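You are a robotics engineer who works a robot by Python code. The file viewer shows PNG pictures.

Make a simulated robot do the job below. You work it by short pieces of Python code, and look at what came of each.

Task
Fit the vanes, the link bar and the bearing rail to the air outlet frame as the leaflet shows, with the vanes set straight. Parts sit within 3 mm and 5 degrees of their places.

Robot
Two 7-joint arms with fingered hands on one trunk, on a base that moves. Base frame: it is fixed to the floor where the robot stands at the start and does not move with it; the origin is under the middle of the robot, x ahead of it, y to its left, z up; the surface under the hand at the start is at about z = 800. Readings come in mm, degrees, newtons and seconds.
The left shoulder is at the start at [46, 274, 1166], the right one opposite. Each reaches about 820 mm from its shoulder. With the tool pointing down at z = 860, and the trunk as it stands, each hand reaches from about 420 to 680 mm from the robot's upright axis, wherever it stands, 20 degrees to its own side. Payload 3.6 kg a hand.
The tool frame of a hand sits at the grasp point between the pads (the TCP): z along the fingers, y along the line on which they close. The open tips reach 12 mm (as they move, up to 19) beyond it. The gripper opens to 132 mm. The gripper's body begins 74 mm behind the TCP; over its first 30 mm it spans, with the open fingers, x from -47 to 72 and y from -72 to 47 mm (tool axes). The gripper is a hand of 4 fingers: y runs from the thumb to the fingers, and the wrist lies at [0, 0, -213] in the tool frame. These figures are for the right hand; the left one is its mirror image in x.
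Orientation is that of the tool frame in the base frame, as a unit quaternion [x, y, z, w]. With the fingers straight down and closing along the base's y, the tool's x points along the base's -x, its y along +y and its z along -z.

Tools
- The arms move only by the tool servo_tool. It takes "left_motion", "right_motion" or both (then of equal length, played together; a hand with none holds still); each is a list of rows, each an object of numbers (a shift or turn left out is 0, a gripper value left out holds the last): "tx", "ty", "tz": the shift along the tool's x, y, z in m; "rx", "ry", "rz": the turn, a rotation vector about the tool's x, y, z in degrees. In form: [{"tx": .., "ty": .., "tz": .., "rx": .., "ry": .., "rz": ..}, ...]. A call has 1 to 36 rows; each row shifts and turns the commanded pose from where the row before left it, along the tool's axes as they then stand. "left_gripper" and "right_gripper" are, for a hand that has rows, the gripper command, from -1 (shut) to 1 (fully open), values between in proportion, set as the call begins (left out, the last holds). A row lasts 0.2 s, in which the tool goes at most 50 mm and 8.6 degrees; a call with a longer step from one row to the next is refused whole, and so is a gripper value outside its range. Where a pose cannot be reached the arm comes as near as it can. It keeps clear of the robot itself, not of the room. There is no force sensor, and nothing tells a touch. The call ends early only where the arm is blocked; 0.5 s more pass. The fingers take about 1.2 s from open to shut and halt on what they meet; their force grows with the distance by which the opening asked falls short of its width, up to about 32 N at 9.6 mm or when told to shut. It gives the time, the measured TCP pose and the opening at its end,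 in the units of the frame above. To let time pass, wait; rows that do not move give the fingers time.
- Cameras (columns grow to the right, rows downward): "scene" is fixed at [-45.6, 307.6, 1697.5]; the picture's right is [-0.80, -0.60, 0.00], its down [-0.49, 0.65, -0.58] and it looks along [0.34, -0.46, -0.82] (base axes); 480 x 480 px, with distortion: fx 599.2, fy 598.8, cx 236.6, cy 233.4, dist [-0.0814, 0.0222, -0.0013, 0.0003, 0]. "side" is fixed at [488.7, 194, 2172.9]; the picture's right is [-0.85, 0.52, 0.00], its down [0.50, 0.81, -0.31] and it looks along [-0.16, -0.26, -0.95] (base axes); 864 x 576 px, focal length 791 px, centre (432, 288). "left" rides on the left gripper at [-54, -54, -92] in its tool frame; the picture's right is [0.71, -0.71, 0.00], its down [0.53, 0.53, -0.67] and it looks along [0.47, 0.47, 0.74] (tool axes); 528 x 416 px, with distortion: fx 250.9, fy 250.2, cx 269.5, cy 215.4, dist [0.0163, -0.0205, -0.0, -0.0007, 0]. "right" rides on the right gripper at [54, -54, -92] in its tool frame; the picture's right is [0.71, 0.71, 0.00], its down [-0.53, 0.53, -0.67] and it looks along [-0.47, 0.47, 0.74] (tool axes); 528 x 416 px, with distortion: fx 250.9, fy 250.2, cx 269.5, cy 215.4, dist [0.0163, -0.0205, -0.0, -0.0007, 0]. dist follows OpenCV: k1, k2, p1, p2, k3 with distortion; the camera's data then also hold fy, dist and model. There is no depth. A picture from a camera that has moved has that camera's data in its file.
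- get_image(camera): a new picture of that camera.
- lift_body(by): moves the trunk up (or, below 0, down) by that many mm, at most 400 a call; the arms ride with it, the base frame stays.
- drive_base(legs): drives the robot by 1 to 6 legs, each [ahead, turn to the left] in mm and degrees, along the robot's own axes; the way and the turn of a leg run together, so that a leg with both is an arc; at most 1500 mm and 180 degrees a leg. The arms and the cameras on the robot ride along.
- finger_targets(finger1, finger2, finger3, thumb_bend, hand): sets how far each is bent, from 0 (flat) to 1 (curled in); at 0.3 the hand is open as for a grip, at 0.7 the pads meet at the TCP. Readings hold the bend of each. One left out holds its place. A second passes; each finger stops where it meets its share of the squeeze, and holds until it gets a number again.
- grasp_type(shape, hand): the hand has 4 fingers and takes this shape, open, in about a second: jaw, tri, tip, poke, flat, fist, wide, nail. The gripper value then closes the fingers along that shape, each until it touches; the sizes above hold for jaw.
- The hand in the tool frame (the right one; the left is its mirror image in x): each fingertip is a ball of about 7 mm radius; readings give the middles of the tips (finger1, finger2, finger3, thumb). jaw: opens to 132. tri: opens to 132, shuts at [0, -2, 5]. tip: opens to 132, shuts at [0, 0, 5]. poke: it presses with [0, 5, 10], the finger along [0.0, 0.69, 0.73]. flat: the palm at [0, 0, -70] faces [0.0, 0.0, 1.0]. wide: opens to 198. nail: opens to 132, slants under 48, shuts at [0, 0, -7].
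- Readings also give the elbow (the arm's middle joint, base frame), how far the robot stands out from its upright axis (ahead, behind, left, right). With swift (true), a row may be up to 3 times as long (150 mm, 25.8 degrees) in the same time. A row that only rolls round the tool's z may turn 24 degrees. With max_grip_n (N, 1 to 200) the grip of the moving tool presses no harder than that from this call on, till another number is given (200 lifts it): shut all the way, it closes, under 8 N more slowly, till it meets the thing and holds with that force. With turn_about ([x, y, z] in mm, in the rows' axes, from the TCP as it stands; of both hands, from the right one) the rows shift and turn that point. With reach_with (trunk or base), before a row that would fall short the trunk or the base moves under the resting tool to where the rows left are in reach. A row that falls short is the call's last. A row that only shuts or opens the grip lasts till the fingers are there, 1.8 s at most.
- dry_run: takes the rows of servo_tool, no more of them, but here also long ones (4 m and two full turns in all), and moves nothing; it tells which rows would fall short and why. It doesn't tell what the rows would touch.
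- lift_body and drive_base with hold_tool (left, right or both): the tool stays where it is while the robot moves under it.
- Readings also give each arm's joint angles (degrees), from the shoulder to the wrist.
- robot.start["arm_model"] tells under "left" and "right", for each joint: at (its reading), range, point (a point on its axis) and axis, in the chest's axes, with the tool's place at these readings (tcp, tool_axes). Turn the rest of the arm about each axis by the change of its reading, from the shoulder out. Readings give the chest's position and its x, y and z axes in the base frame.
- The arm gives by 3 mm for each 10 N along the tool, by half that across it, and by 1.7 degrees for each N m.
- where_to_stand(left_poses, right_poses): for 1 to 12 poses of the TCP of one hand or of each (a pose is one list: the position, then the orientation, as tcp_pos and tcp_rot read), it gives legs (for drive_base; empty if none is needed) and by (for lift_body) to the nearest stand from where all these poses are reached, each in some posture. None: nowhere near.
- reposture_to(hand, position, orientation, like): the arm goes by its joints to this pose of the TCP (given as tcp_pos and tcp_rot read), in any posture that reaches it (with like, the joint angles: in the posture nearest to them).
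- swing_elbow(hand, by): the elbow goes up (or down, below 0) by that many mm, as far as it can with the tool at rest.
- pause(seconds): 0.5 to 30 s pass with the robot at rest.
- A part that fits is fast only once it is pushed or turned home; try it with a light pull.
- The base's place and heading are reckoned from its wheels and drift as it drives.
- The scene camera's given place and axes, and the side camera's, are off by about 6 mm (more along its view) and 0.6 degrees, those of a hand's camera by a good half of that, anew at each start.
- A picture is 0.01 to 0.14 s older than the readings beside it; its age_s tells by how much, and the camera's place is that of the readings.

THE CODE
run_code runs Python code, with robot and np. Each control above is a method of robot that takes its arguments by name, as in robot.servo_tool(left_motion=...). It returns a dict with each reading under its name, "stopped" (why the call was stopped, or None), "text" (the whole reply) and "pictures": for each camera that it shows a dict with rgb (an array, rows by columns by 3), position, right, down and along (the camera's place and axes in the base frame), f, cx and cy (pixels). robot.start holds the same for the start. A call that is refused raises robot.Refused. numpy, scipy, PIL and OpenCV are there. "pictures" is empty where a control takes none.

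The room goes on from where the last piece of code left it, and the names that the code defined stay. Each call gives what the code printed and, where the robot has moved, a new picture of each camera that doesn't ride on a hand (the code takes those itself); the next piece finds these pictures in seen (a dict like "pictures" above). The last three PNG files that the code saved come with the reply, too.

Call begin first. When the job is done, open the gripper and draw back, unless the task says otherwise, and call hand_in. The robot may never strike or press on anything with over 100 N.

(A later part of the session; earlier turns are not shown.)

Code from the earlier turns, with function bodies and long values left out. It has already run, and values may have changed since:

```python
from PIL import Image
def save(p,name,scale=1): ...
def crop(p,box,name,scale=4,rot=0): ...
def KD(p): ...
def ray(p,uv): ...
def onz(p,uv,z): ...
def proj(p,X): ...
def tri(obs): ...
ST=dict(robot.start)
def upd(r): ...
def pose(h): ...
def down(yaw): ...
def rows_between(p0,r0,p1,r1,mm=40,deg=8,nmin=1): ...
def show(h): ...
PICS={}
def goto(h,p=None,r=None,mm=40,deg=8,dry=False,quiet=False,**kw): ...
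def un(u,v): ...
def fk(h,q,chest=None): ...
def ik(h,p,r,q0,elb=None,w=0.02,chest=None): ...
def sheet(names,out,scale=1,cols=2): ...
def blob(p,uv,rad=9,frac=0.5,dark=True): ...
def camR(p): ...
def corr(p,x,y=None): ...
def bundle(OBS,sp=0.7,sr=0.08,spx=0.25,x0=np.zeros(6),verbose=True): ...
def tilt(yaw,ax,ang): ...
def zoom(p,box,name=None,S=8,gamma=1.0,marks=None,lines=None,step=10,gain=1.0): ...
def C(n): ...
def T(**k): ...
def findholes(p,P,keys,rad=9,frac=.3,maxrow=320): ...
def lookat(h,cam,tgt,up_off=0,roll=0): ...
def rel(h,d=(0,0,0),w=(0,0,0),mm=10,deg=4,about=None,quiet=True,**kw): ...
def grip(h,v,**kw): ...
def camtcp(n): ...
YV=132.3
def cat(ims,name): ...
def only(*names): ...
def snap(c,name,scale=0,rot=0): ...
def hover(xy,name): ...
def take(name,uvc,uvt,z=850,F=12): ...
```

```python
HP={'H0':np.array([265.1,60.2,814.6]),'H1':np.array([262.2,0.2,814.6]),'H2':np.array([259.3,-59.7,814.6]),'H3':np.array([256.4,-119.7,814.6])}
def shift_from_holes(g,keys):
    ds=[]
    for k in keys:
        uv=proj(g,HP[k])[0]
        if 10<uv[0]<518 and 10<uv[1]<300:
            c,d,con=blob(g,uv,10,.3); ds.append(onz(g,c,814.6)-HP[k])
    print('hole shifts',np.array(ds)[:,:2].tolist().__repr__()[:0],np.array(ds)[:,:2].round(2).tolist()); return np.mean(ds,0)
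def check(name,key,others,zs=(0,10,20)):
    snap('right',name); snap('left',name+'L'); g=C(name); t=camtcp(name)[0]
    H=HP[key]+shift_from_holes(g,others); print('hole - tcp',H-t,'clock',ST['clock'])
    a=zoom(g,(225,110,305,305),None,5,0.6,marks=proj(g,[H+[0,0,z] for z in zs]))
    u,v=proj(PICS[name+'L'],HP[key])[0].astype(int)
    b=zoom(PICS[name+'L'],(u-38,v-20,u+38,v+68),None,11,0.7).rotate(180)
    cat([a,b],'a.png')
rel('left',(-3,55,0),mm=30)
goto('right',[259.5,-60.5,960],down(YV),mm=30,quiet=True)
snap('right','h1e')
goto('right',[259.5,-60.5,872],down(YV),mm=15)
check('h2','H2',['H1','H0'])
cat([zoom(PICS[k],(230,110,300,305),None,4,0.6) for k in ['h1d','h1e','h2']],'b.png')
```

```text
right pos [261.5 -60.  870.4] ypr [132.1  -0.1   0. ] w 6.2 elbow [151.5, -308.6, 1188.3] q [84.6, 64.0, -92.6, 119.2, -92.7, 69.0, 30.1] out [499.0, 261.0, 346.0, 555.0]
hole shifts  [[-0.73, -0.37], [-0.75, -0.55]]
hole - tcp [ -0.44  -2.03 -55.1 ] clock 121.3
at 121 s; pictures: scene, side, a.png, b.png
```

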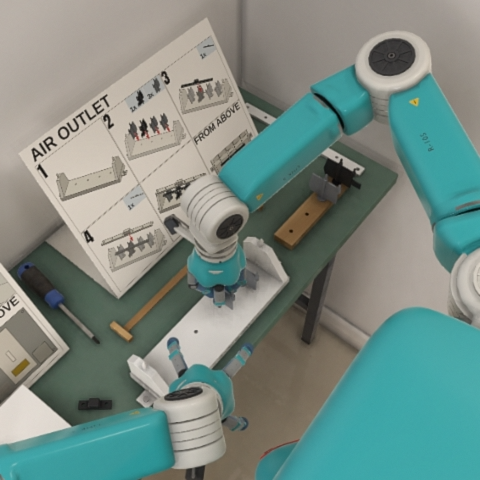

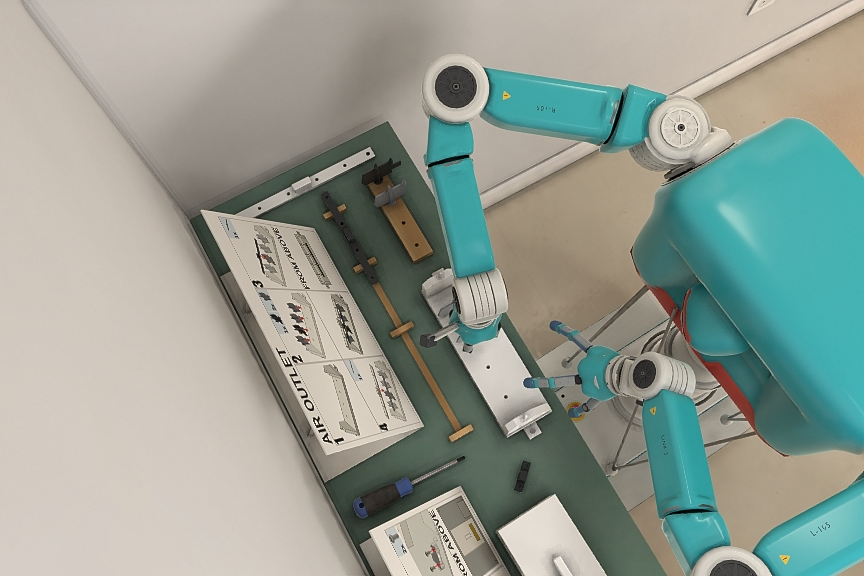

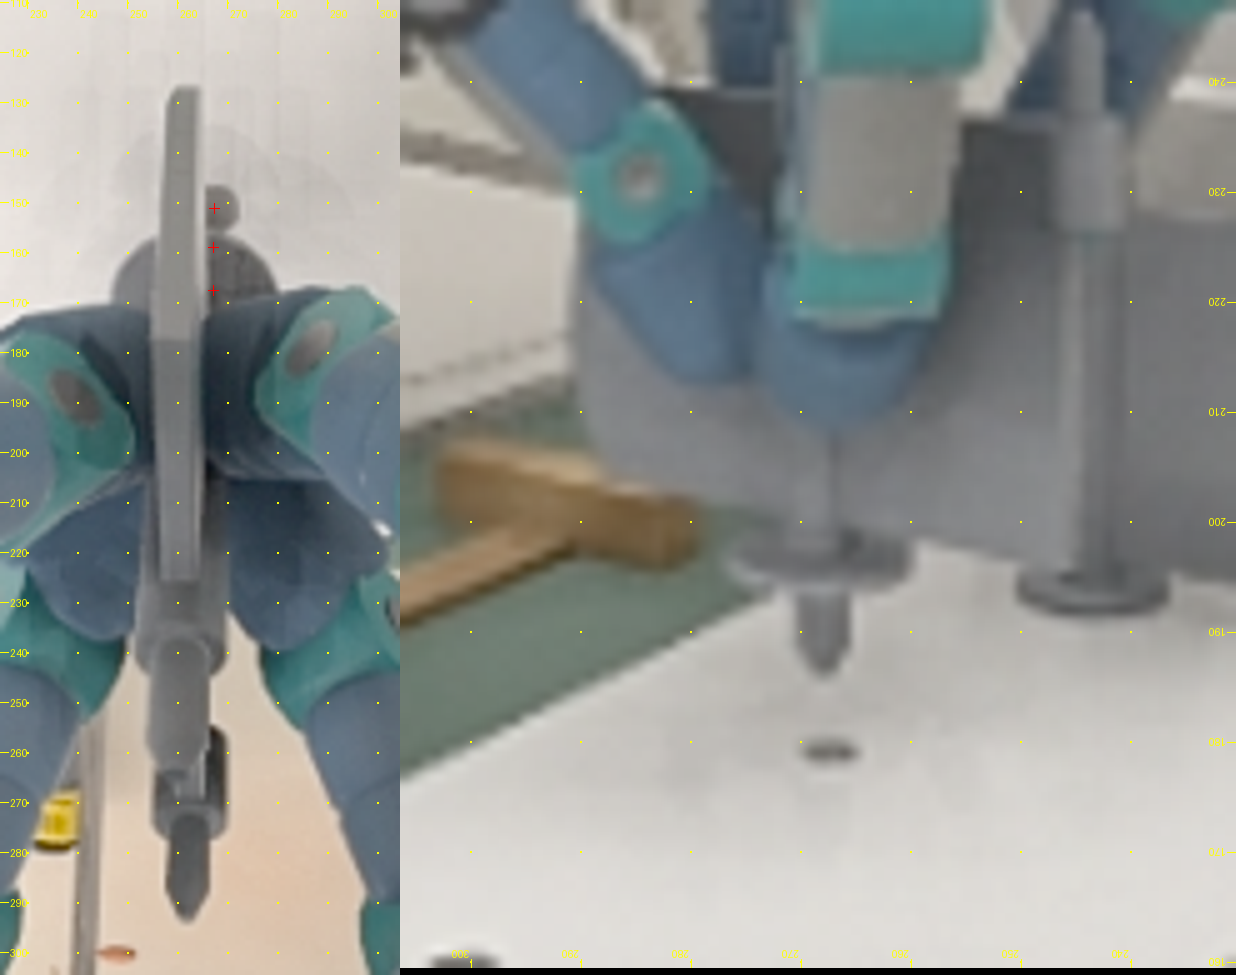

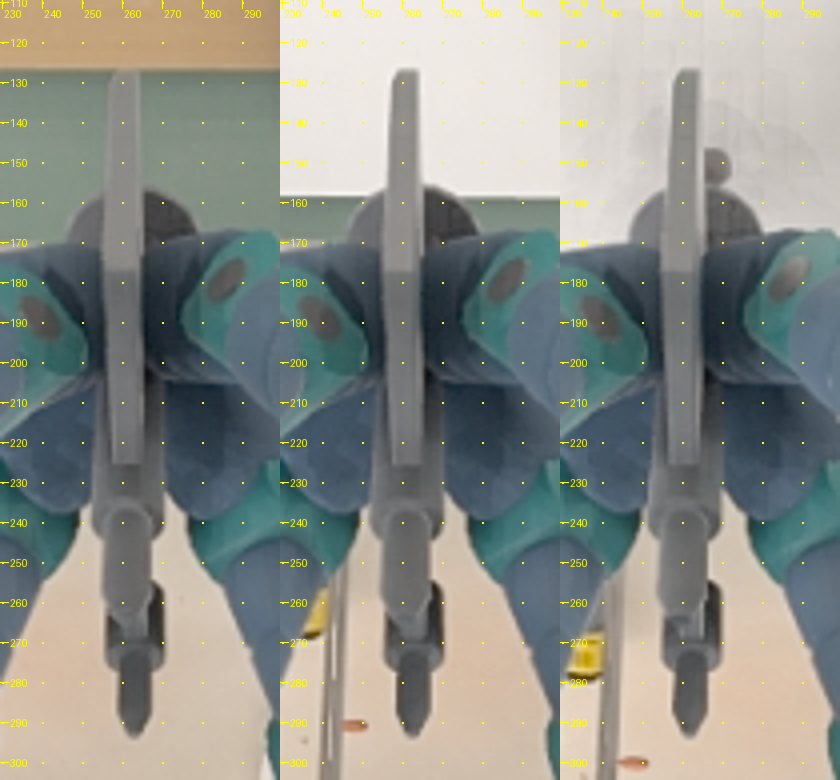

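```python
rel('right',(0.2,-2.2,-6),mm=4)
check('h3','H2',['H1','H0'],zs=(0,5,15))
```

```text
hole shifts  [[0.27, -1.69], [0.32, -1.92]]
hole - tcp [ -1.49   0.59 -50.11] clock 122.2
at 122 s; pictures: scene, side, a.png
```

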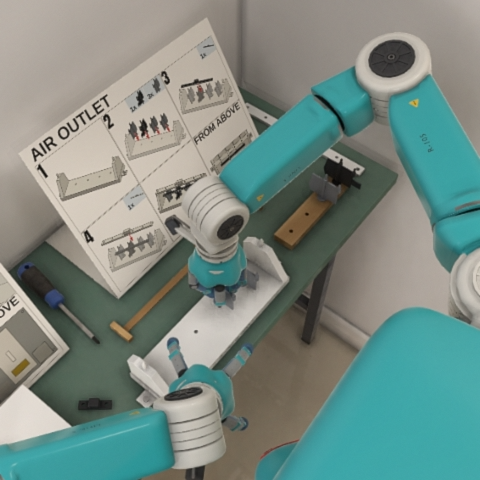

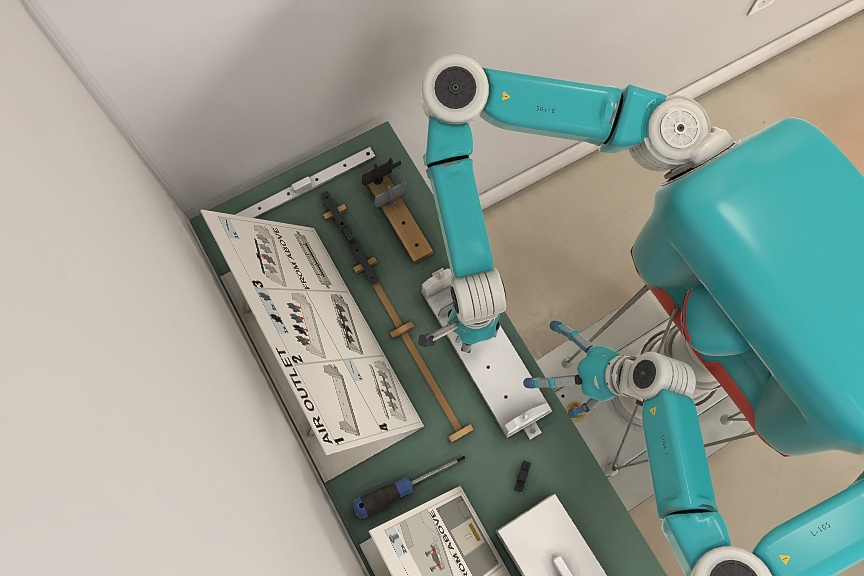

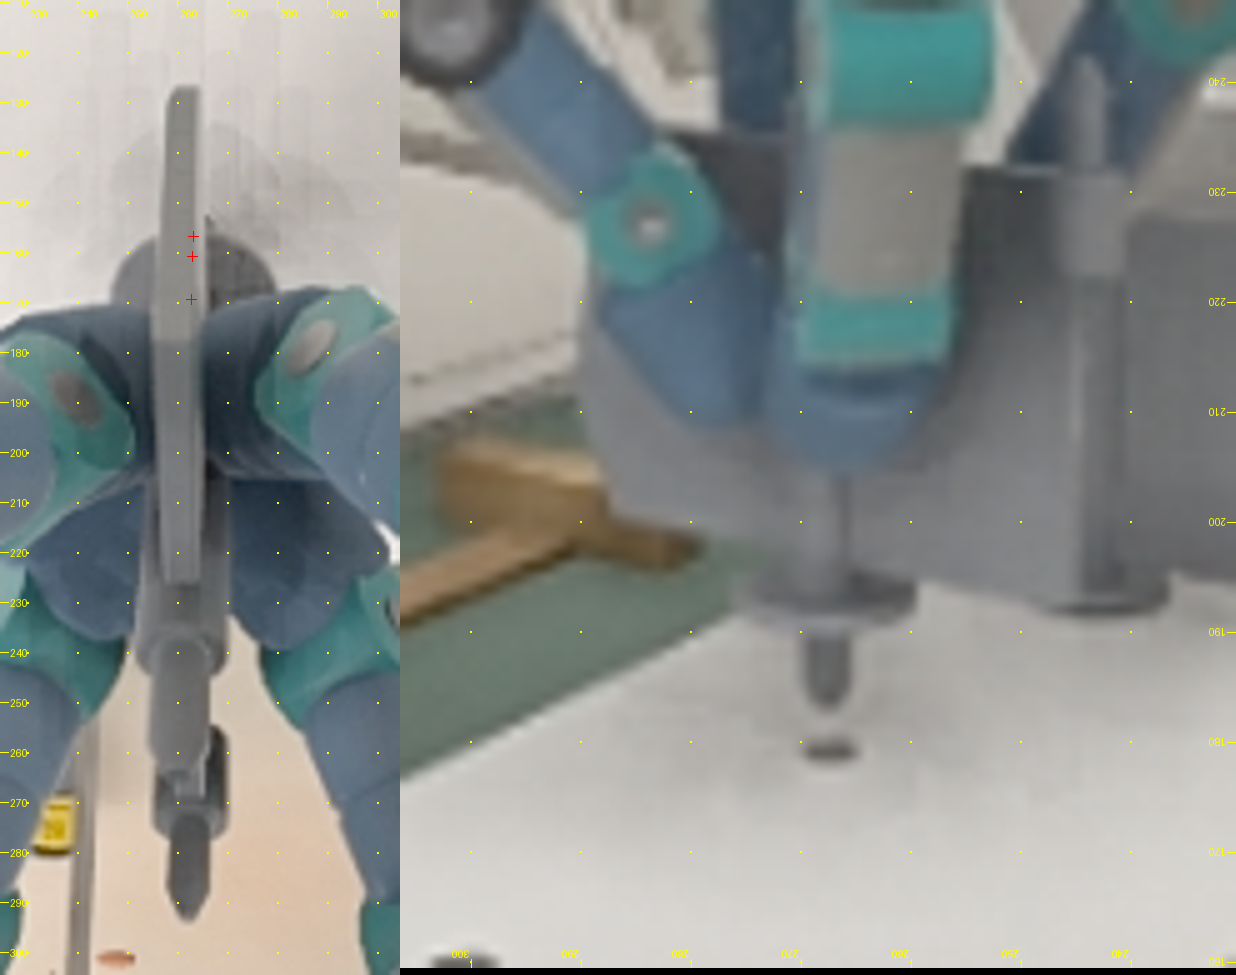

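```python
rel('right',(-0.2,0,-12),mm=3)
check('h4','H2',['H1','H0'],zs=(0,5))
```

```text
hole shifts  [[1.3, 0.55], [1.33, 0.51]]
hole - tcp [ -0.96   0.56 -37.55] clock 123.7
at 124 s; pictures: scene, side, a.png
```

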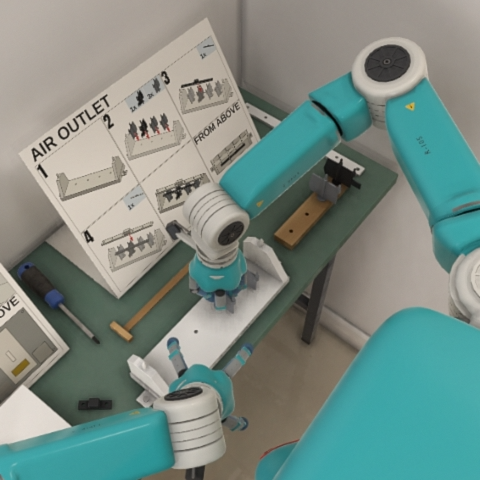

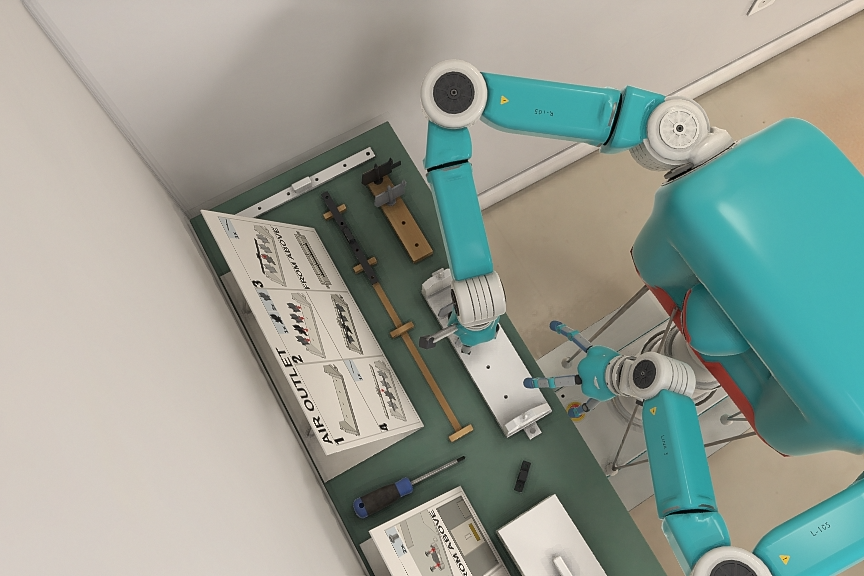

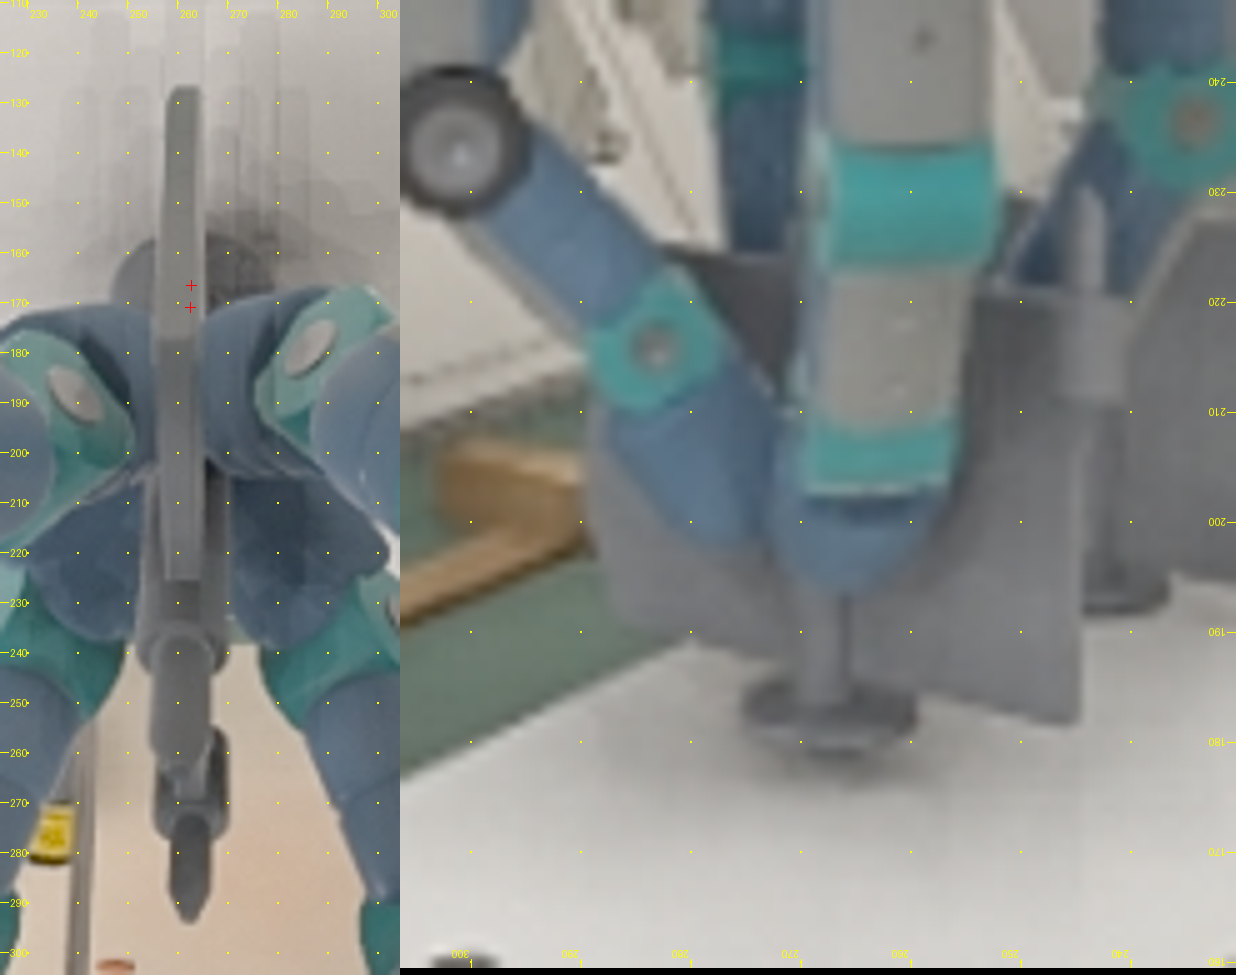

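```python
def release(name,dz):
    rel('right',(0,0,-dz),mm=2)
    snap('right',name+'a')
    grip('right',-0.75); grip('right',-0.45)
    snap('right',name+'b')
    rel('right',(0,0,55),mm=10)
    snap('right',name+'c',2); snap('left',name+'L')
    cat([zoom(PICS[name+k],(230,80,300,305),None,4,0.6) for k in 'abc']+[zoom(PICS[name+'L'],(215,150,315,250),None,6,0.7).rotate(180)],'b.png')
release('h5',3.8)
hover((241.5,-411),'k1')
```

```text
width 16.4 tips [[15.5, 0.0, 4.8], [-0.6, 14.3, 5.2], [-14.5, -0.1, 5.3], [0.3, -13.8, 4.7]] bend [0.65, 0.66, 0.65, 0.65]
width 34.7 tips [[25.0, 0.7, 4.9], [0.1, 24.0, 5.7], [-25.4, 0.2, 4.4], [-0.5, -24.5, 4.8]] bend [0.59, 0.59, 0.59, 0.6]
right pos [ 242.  -410.9  894.4] ypr [132.5   0.3   0. ] w 35.1 elbow [-24.4, -402.5, 1222.4] q [69.0, 101.2, -89.9, 94.7, -76.0, 65.2, -37.7] out [479.0, 261.0, 346.0, 655.0]
camtcp [ 240.66 -409.92  894.86]
at 133 s; pictures: scene, side, h5c.png, b.png, a.png
```

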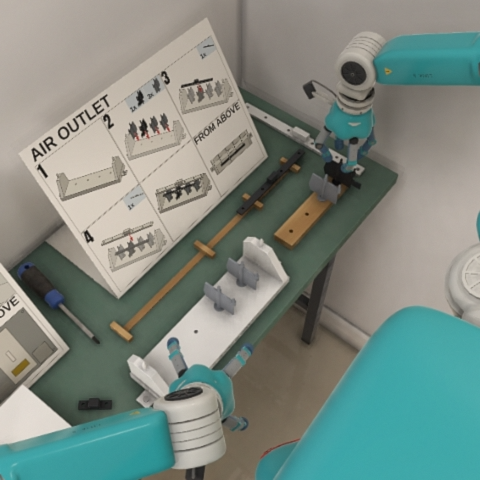

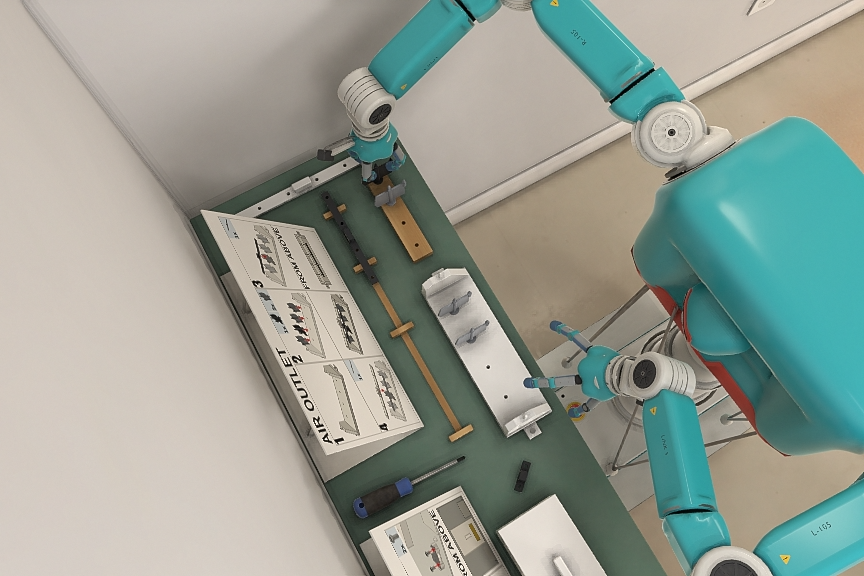

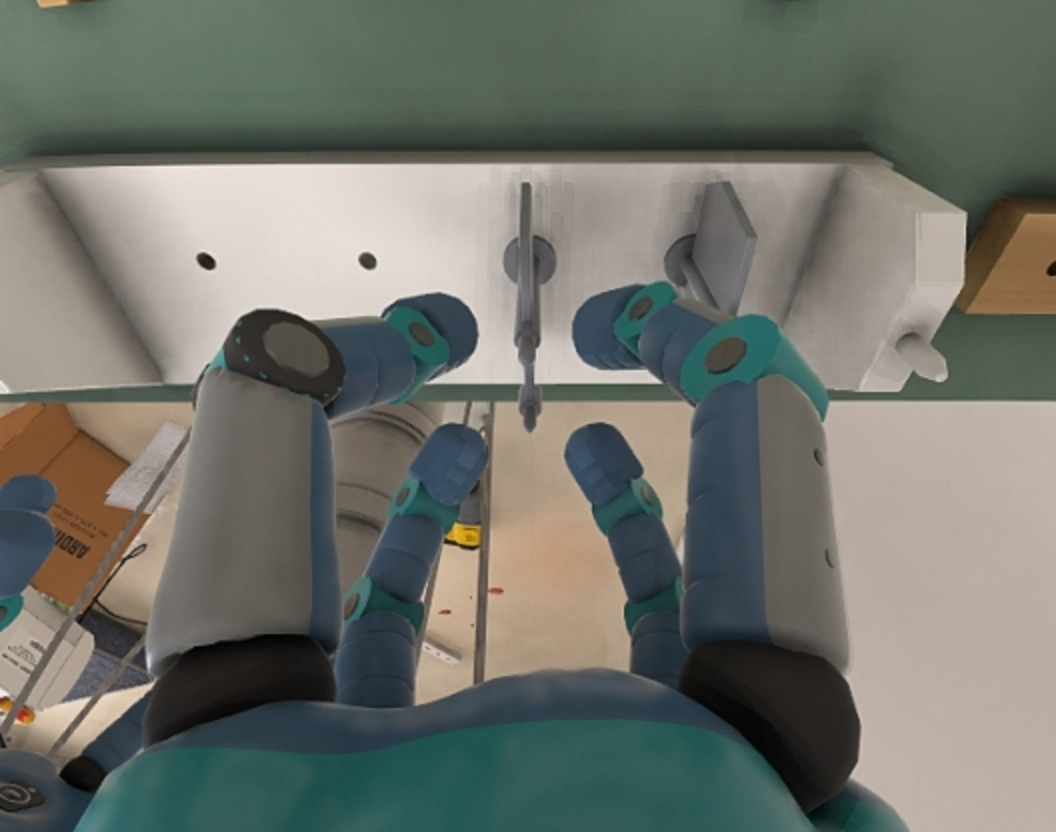

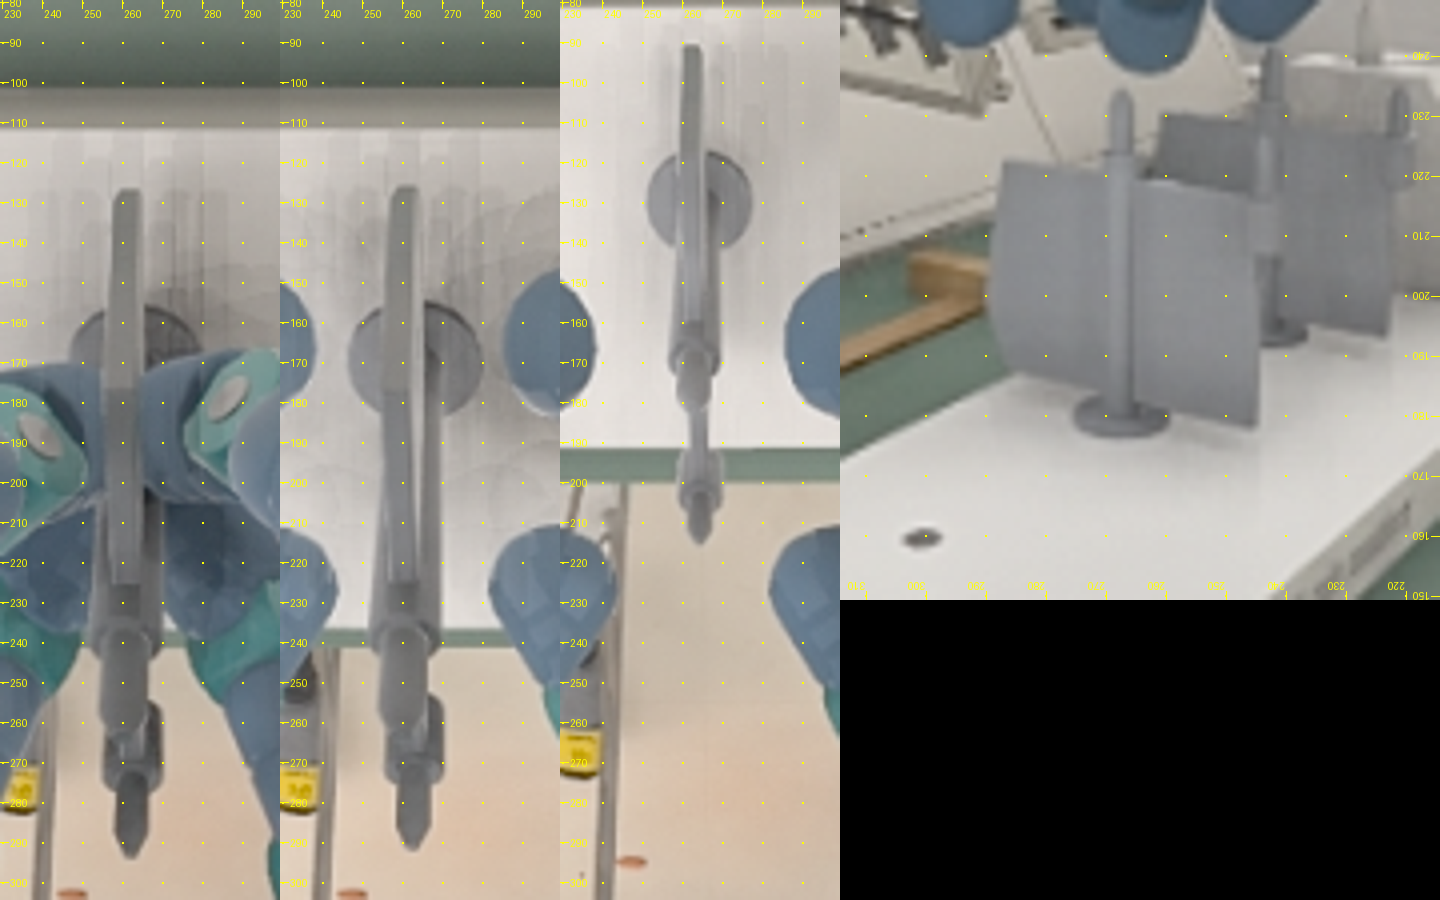

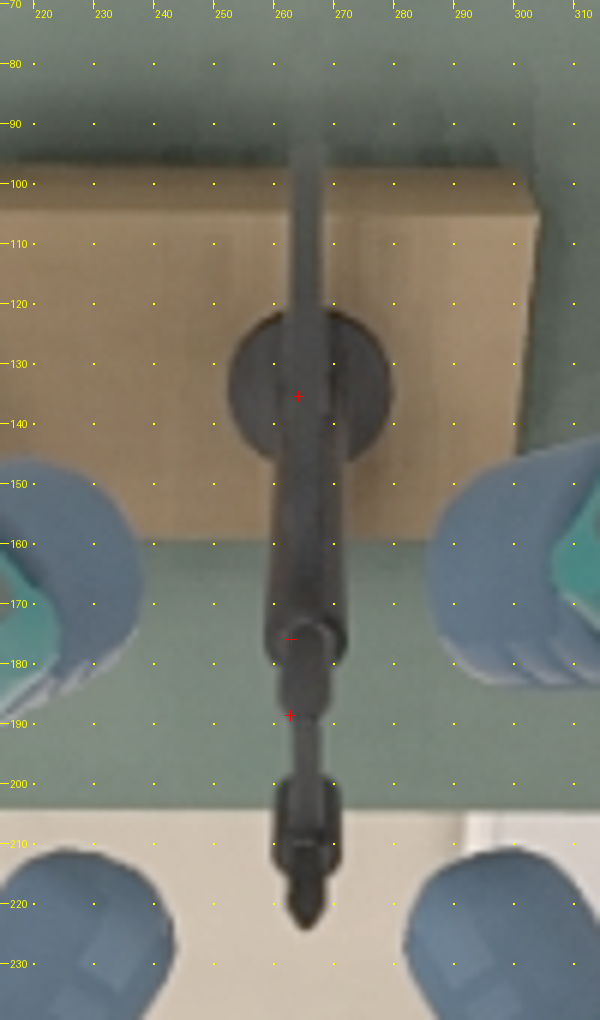

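```python
take('k1',(266.2,134.5),(265.2,188.5))
Image.open('a.png').save('b.png')
rel('left',(-12,50,12),mm=30)
goto('right',[262,-1.5,960],down(YV),mm=30,quiet=True)
goto('right',[262,-1.5,870],down(YV),mm=15)
check('k2','H1',['H0'])
```

```text
offset [ 0.39 -1.36]
[ 241.29 -411.11  849.65]
width 2.5 tips [[9.3, -0.1, 5.9], [0.1, 8.1, 6.8], [-7.9, -0.3, 5.3], [0.0, -8.5, 4.5]] bend [0.69, 0.69, 0.69, 0.69]
138.5
right pos [262.2  -3.3 870. ] ypr [132.2   0.2   0.3] w 3.5 elbow [181.3, -268.2, 1161.2] q [81.4, 53.8, -85.8, 116.0, -95.2, 75.2, 37.2] out [500.0, 260.0, 374.0, 513.0]
hole shifts  [[-0.5, -1.37]]
hole - tcp [  0.79   0.75 -54.21] clock 144.6
at 145 s; pictures: scene, side, b.png, a.png
```

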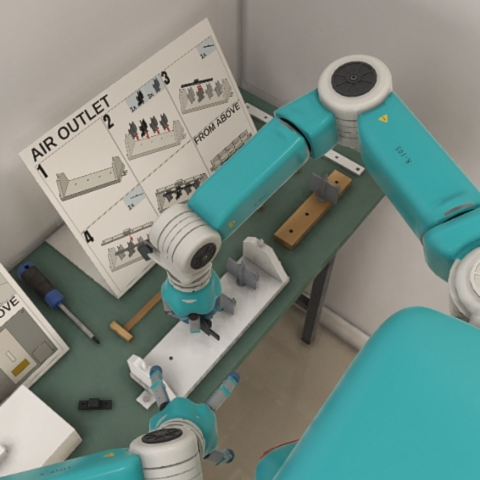

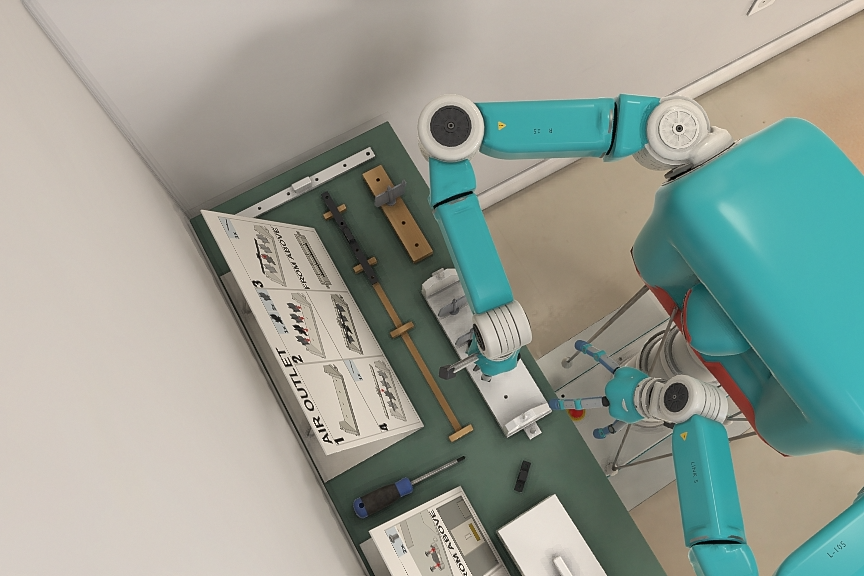

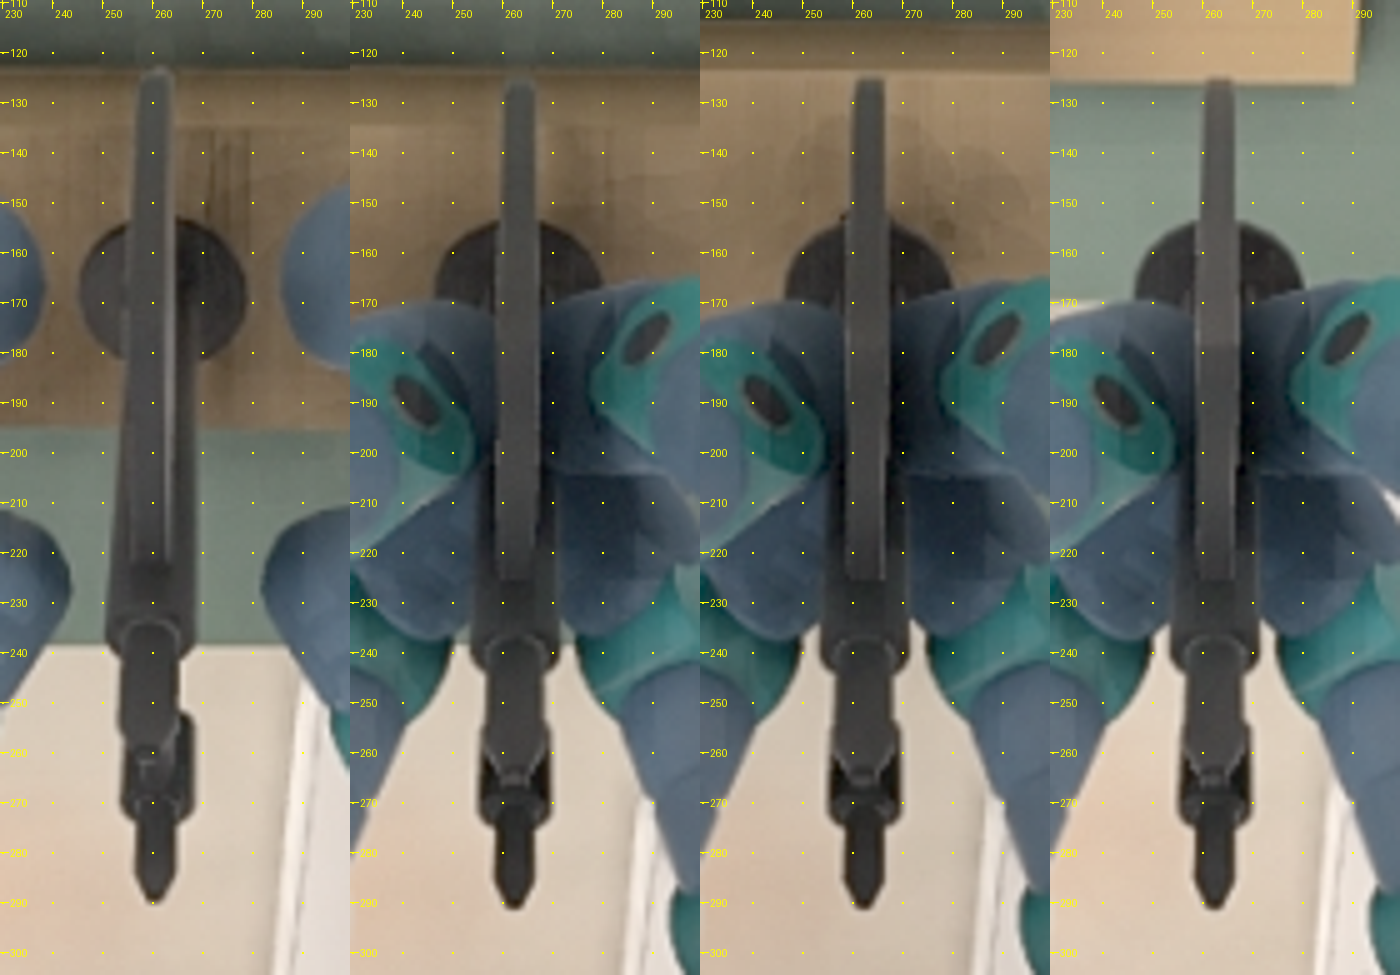

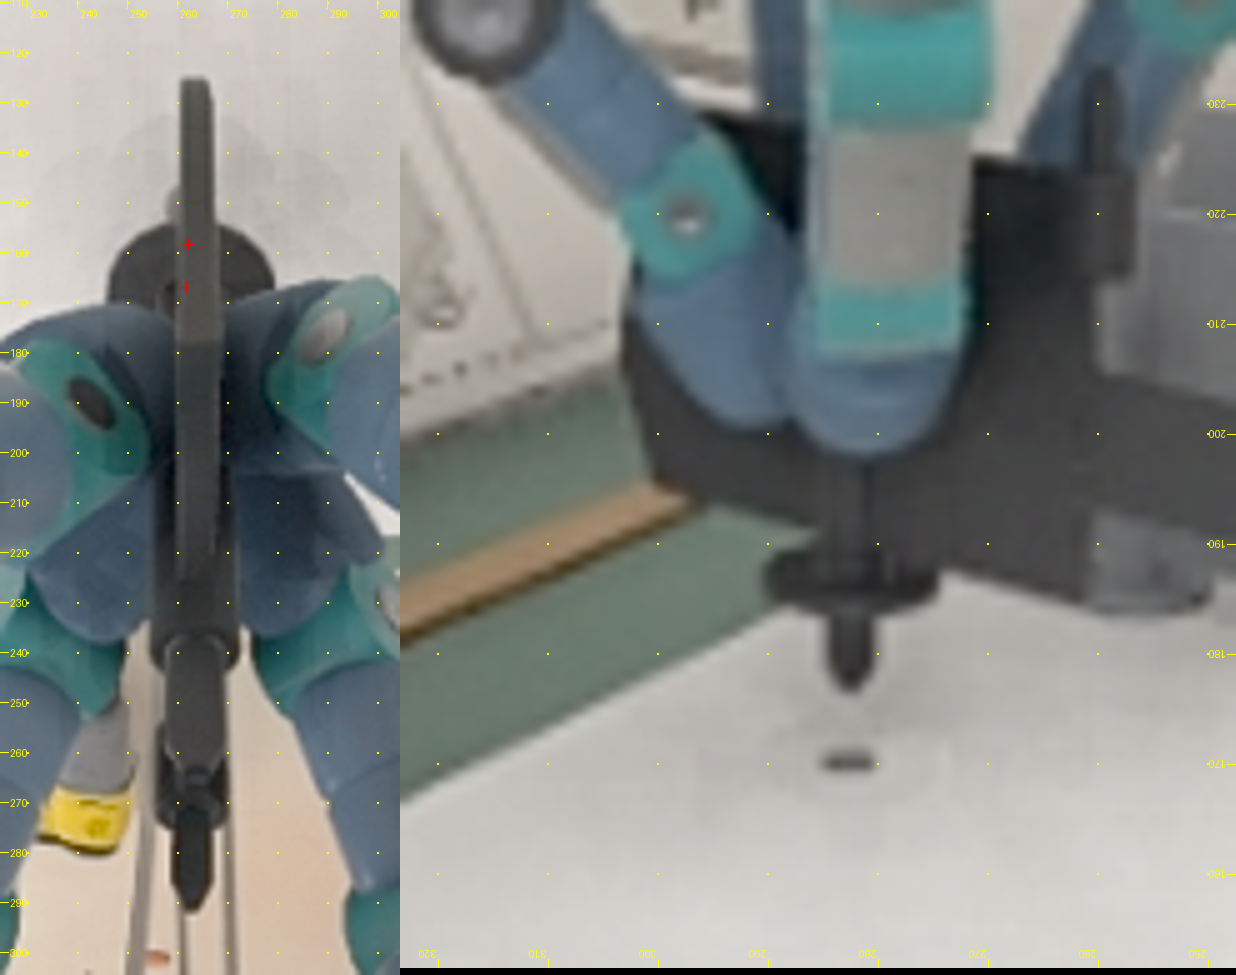

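```python
rel('right',(0,0.5,-5),mm=3)
rel('right',(0,0,-11),mm=3)
check('k3','H1',['H0'],zs=(0,5))
```

```text
hole shifts  [[-1.19, -0.42]]
hole - tcp [ -0.55   0.13 -40.04] clock 146.8
at 147 s; pictures: scene, side, a.png
```

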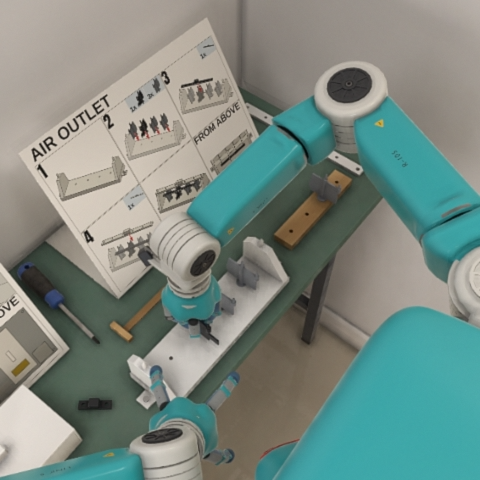

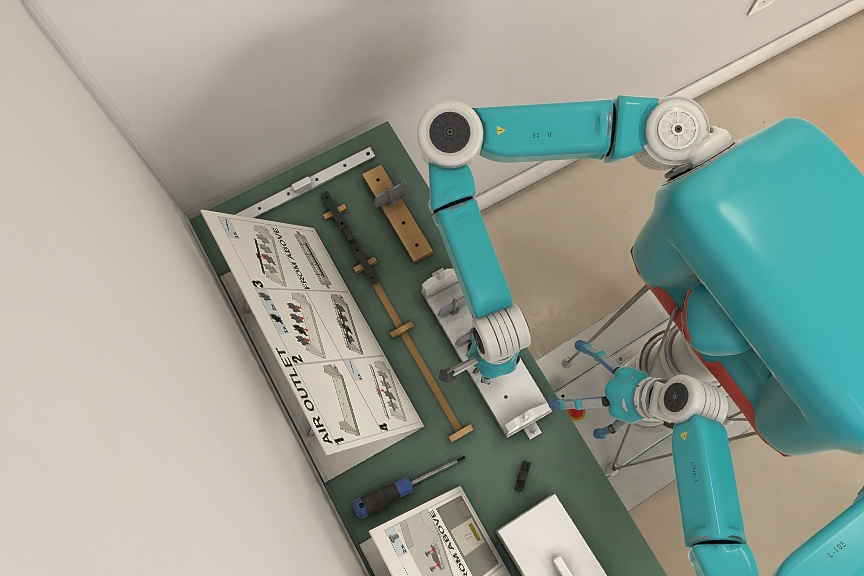

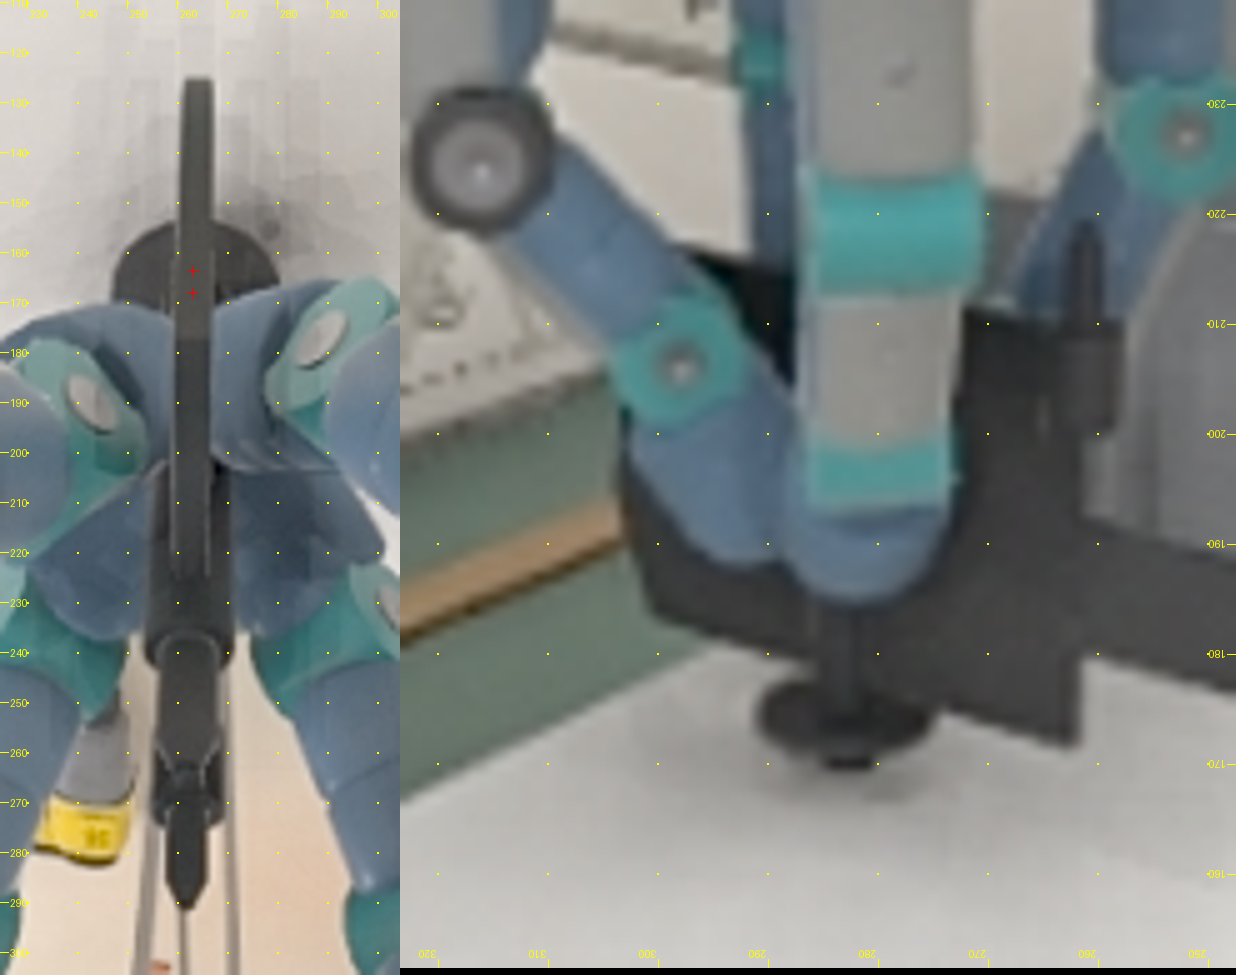

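```python
rel('right',(0,-0.3,0),w=(0,0,0.4),mm=3)
release('k4',4.6)
hover((244,-361),'m1')
```

```text
width 17.1 tips [[15.3, 0.0, 4.9], [0.3, 15.3, 5.2], [-14.6, 0.2, 4.9], [0.2, -15.2, 4.8]] bend [0.65, 0.65, 0.65, 0.65]
width 36.1 tips [[24.1, 0.3, 5.1], [-0.5, 24.6, 4.8], [-24.3, 0.4, 5.2], [0.1, -24.4, 5.1]] bend [0.59, 0.59, 0.59, 0.59]
right pos [ 243.4 -360.5  895.5] ypr [132.7  -0.4   0. ] w 36.0 elbow [-20.6, -406.8, 1216.9] q [63.9, 100.1, -81.1, 102.8, -80.0, 67.2, -27.3] out [482.0, 260.0, 374.0, 646.0]
camtcp [ 242.44 -360.28  894.6 ]
at 157 s; pictures: scene, side, k4c.png, b.png, a.png
```

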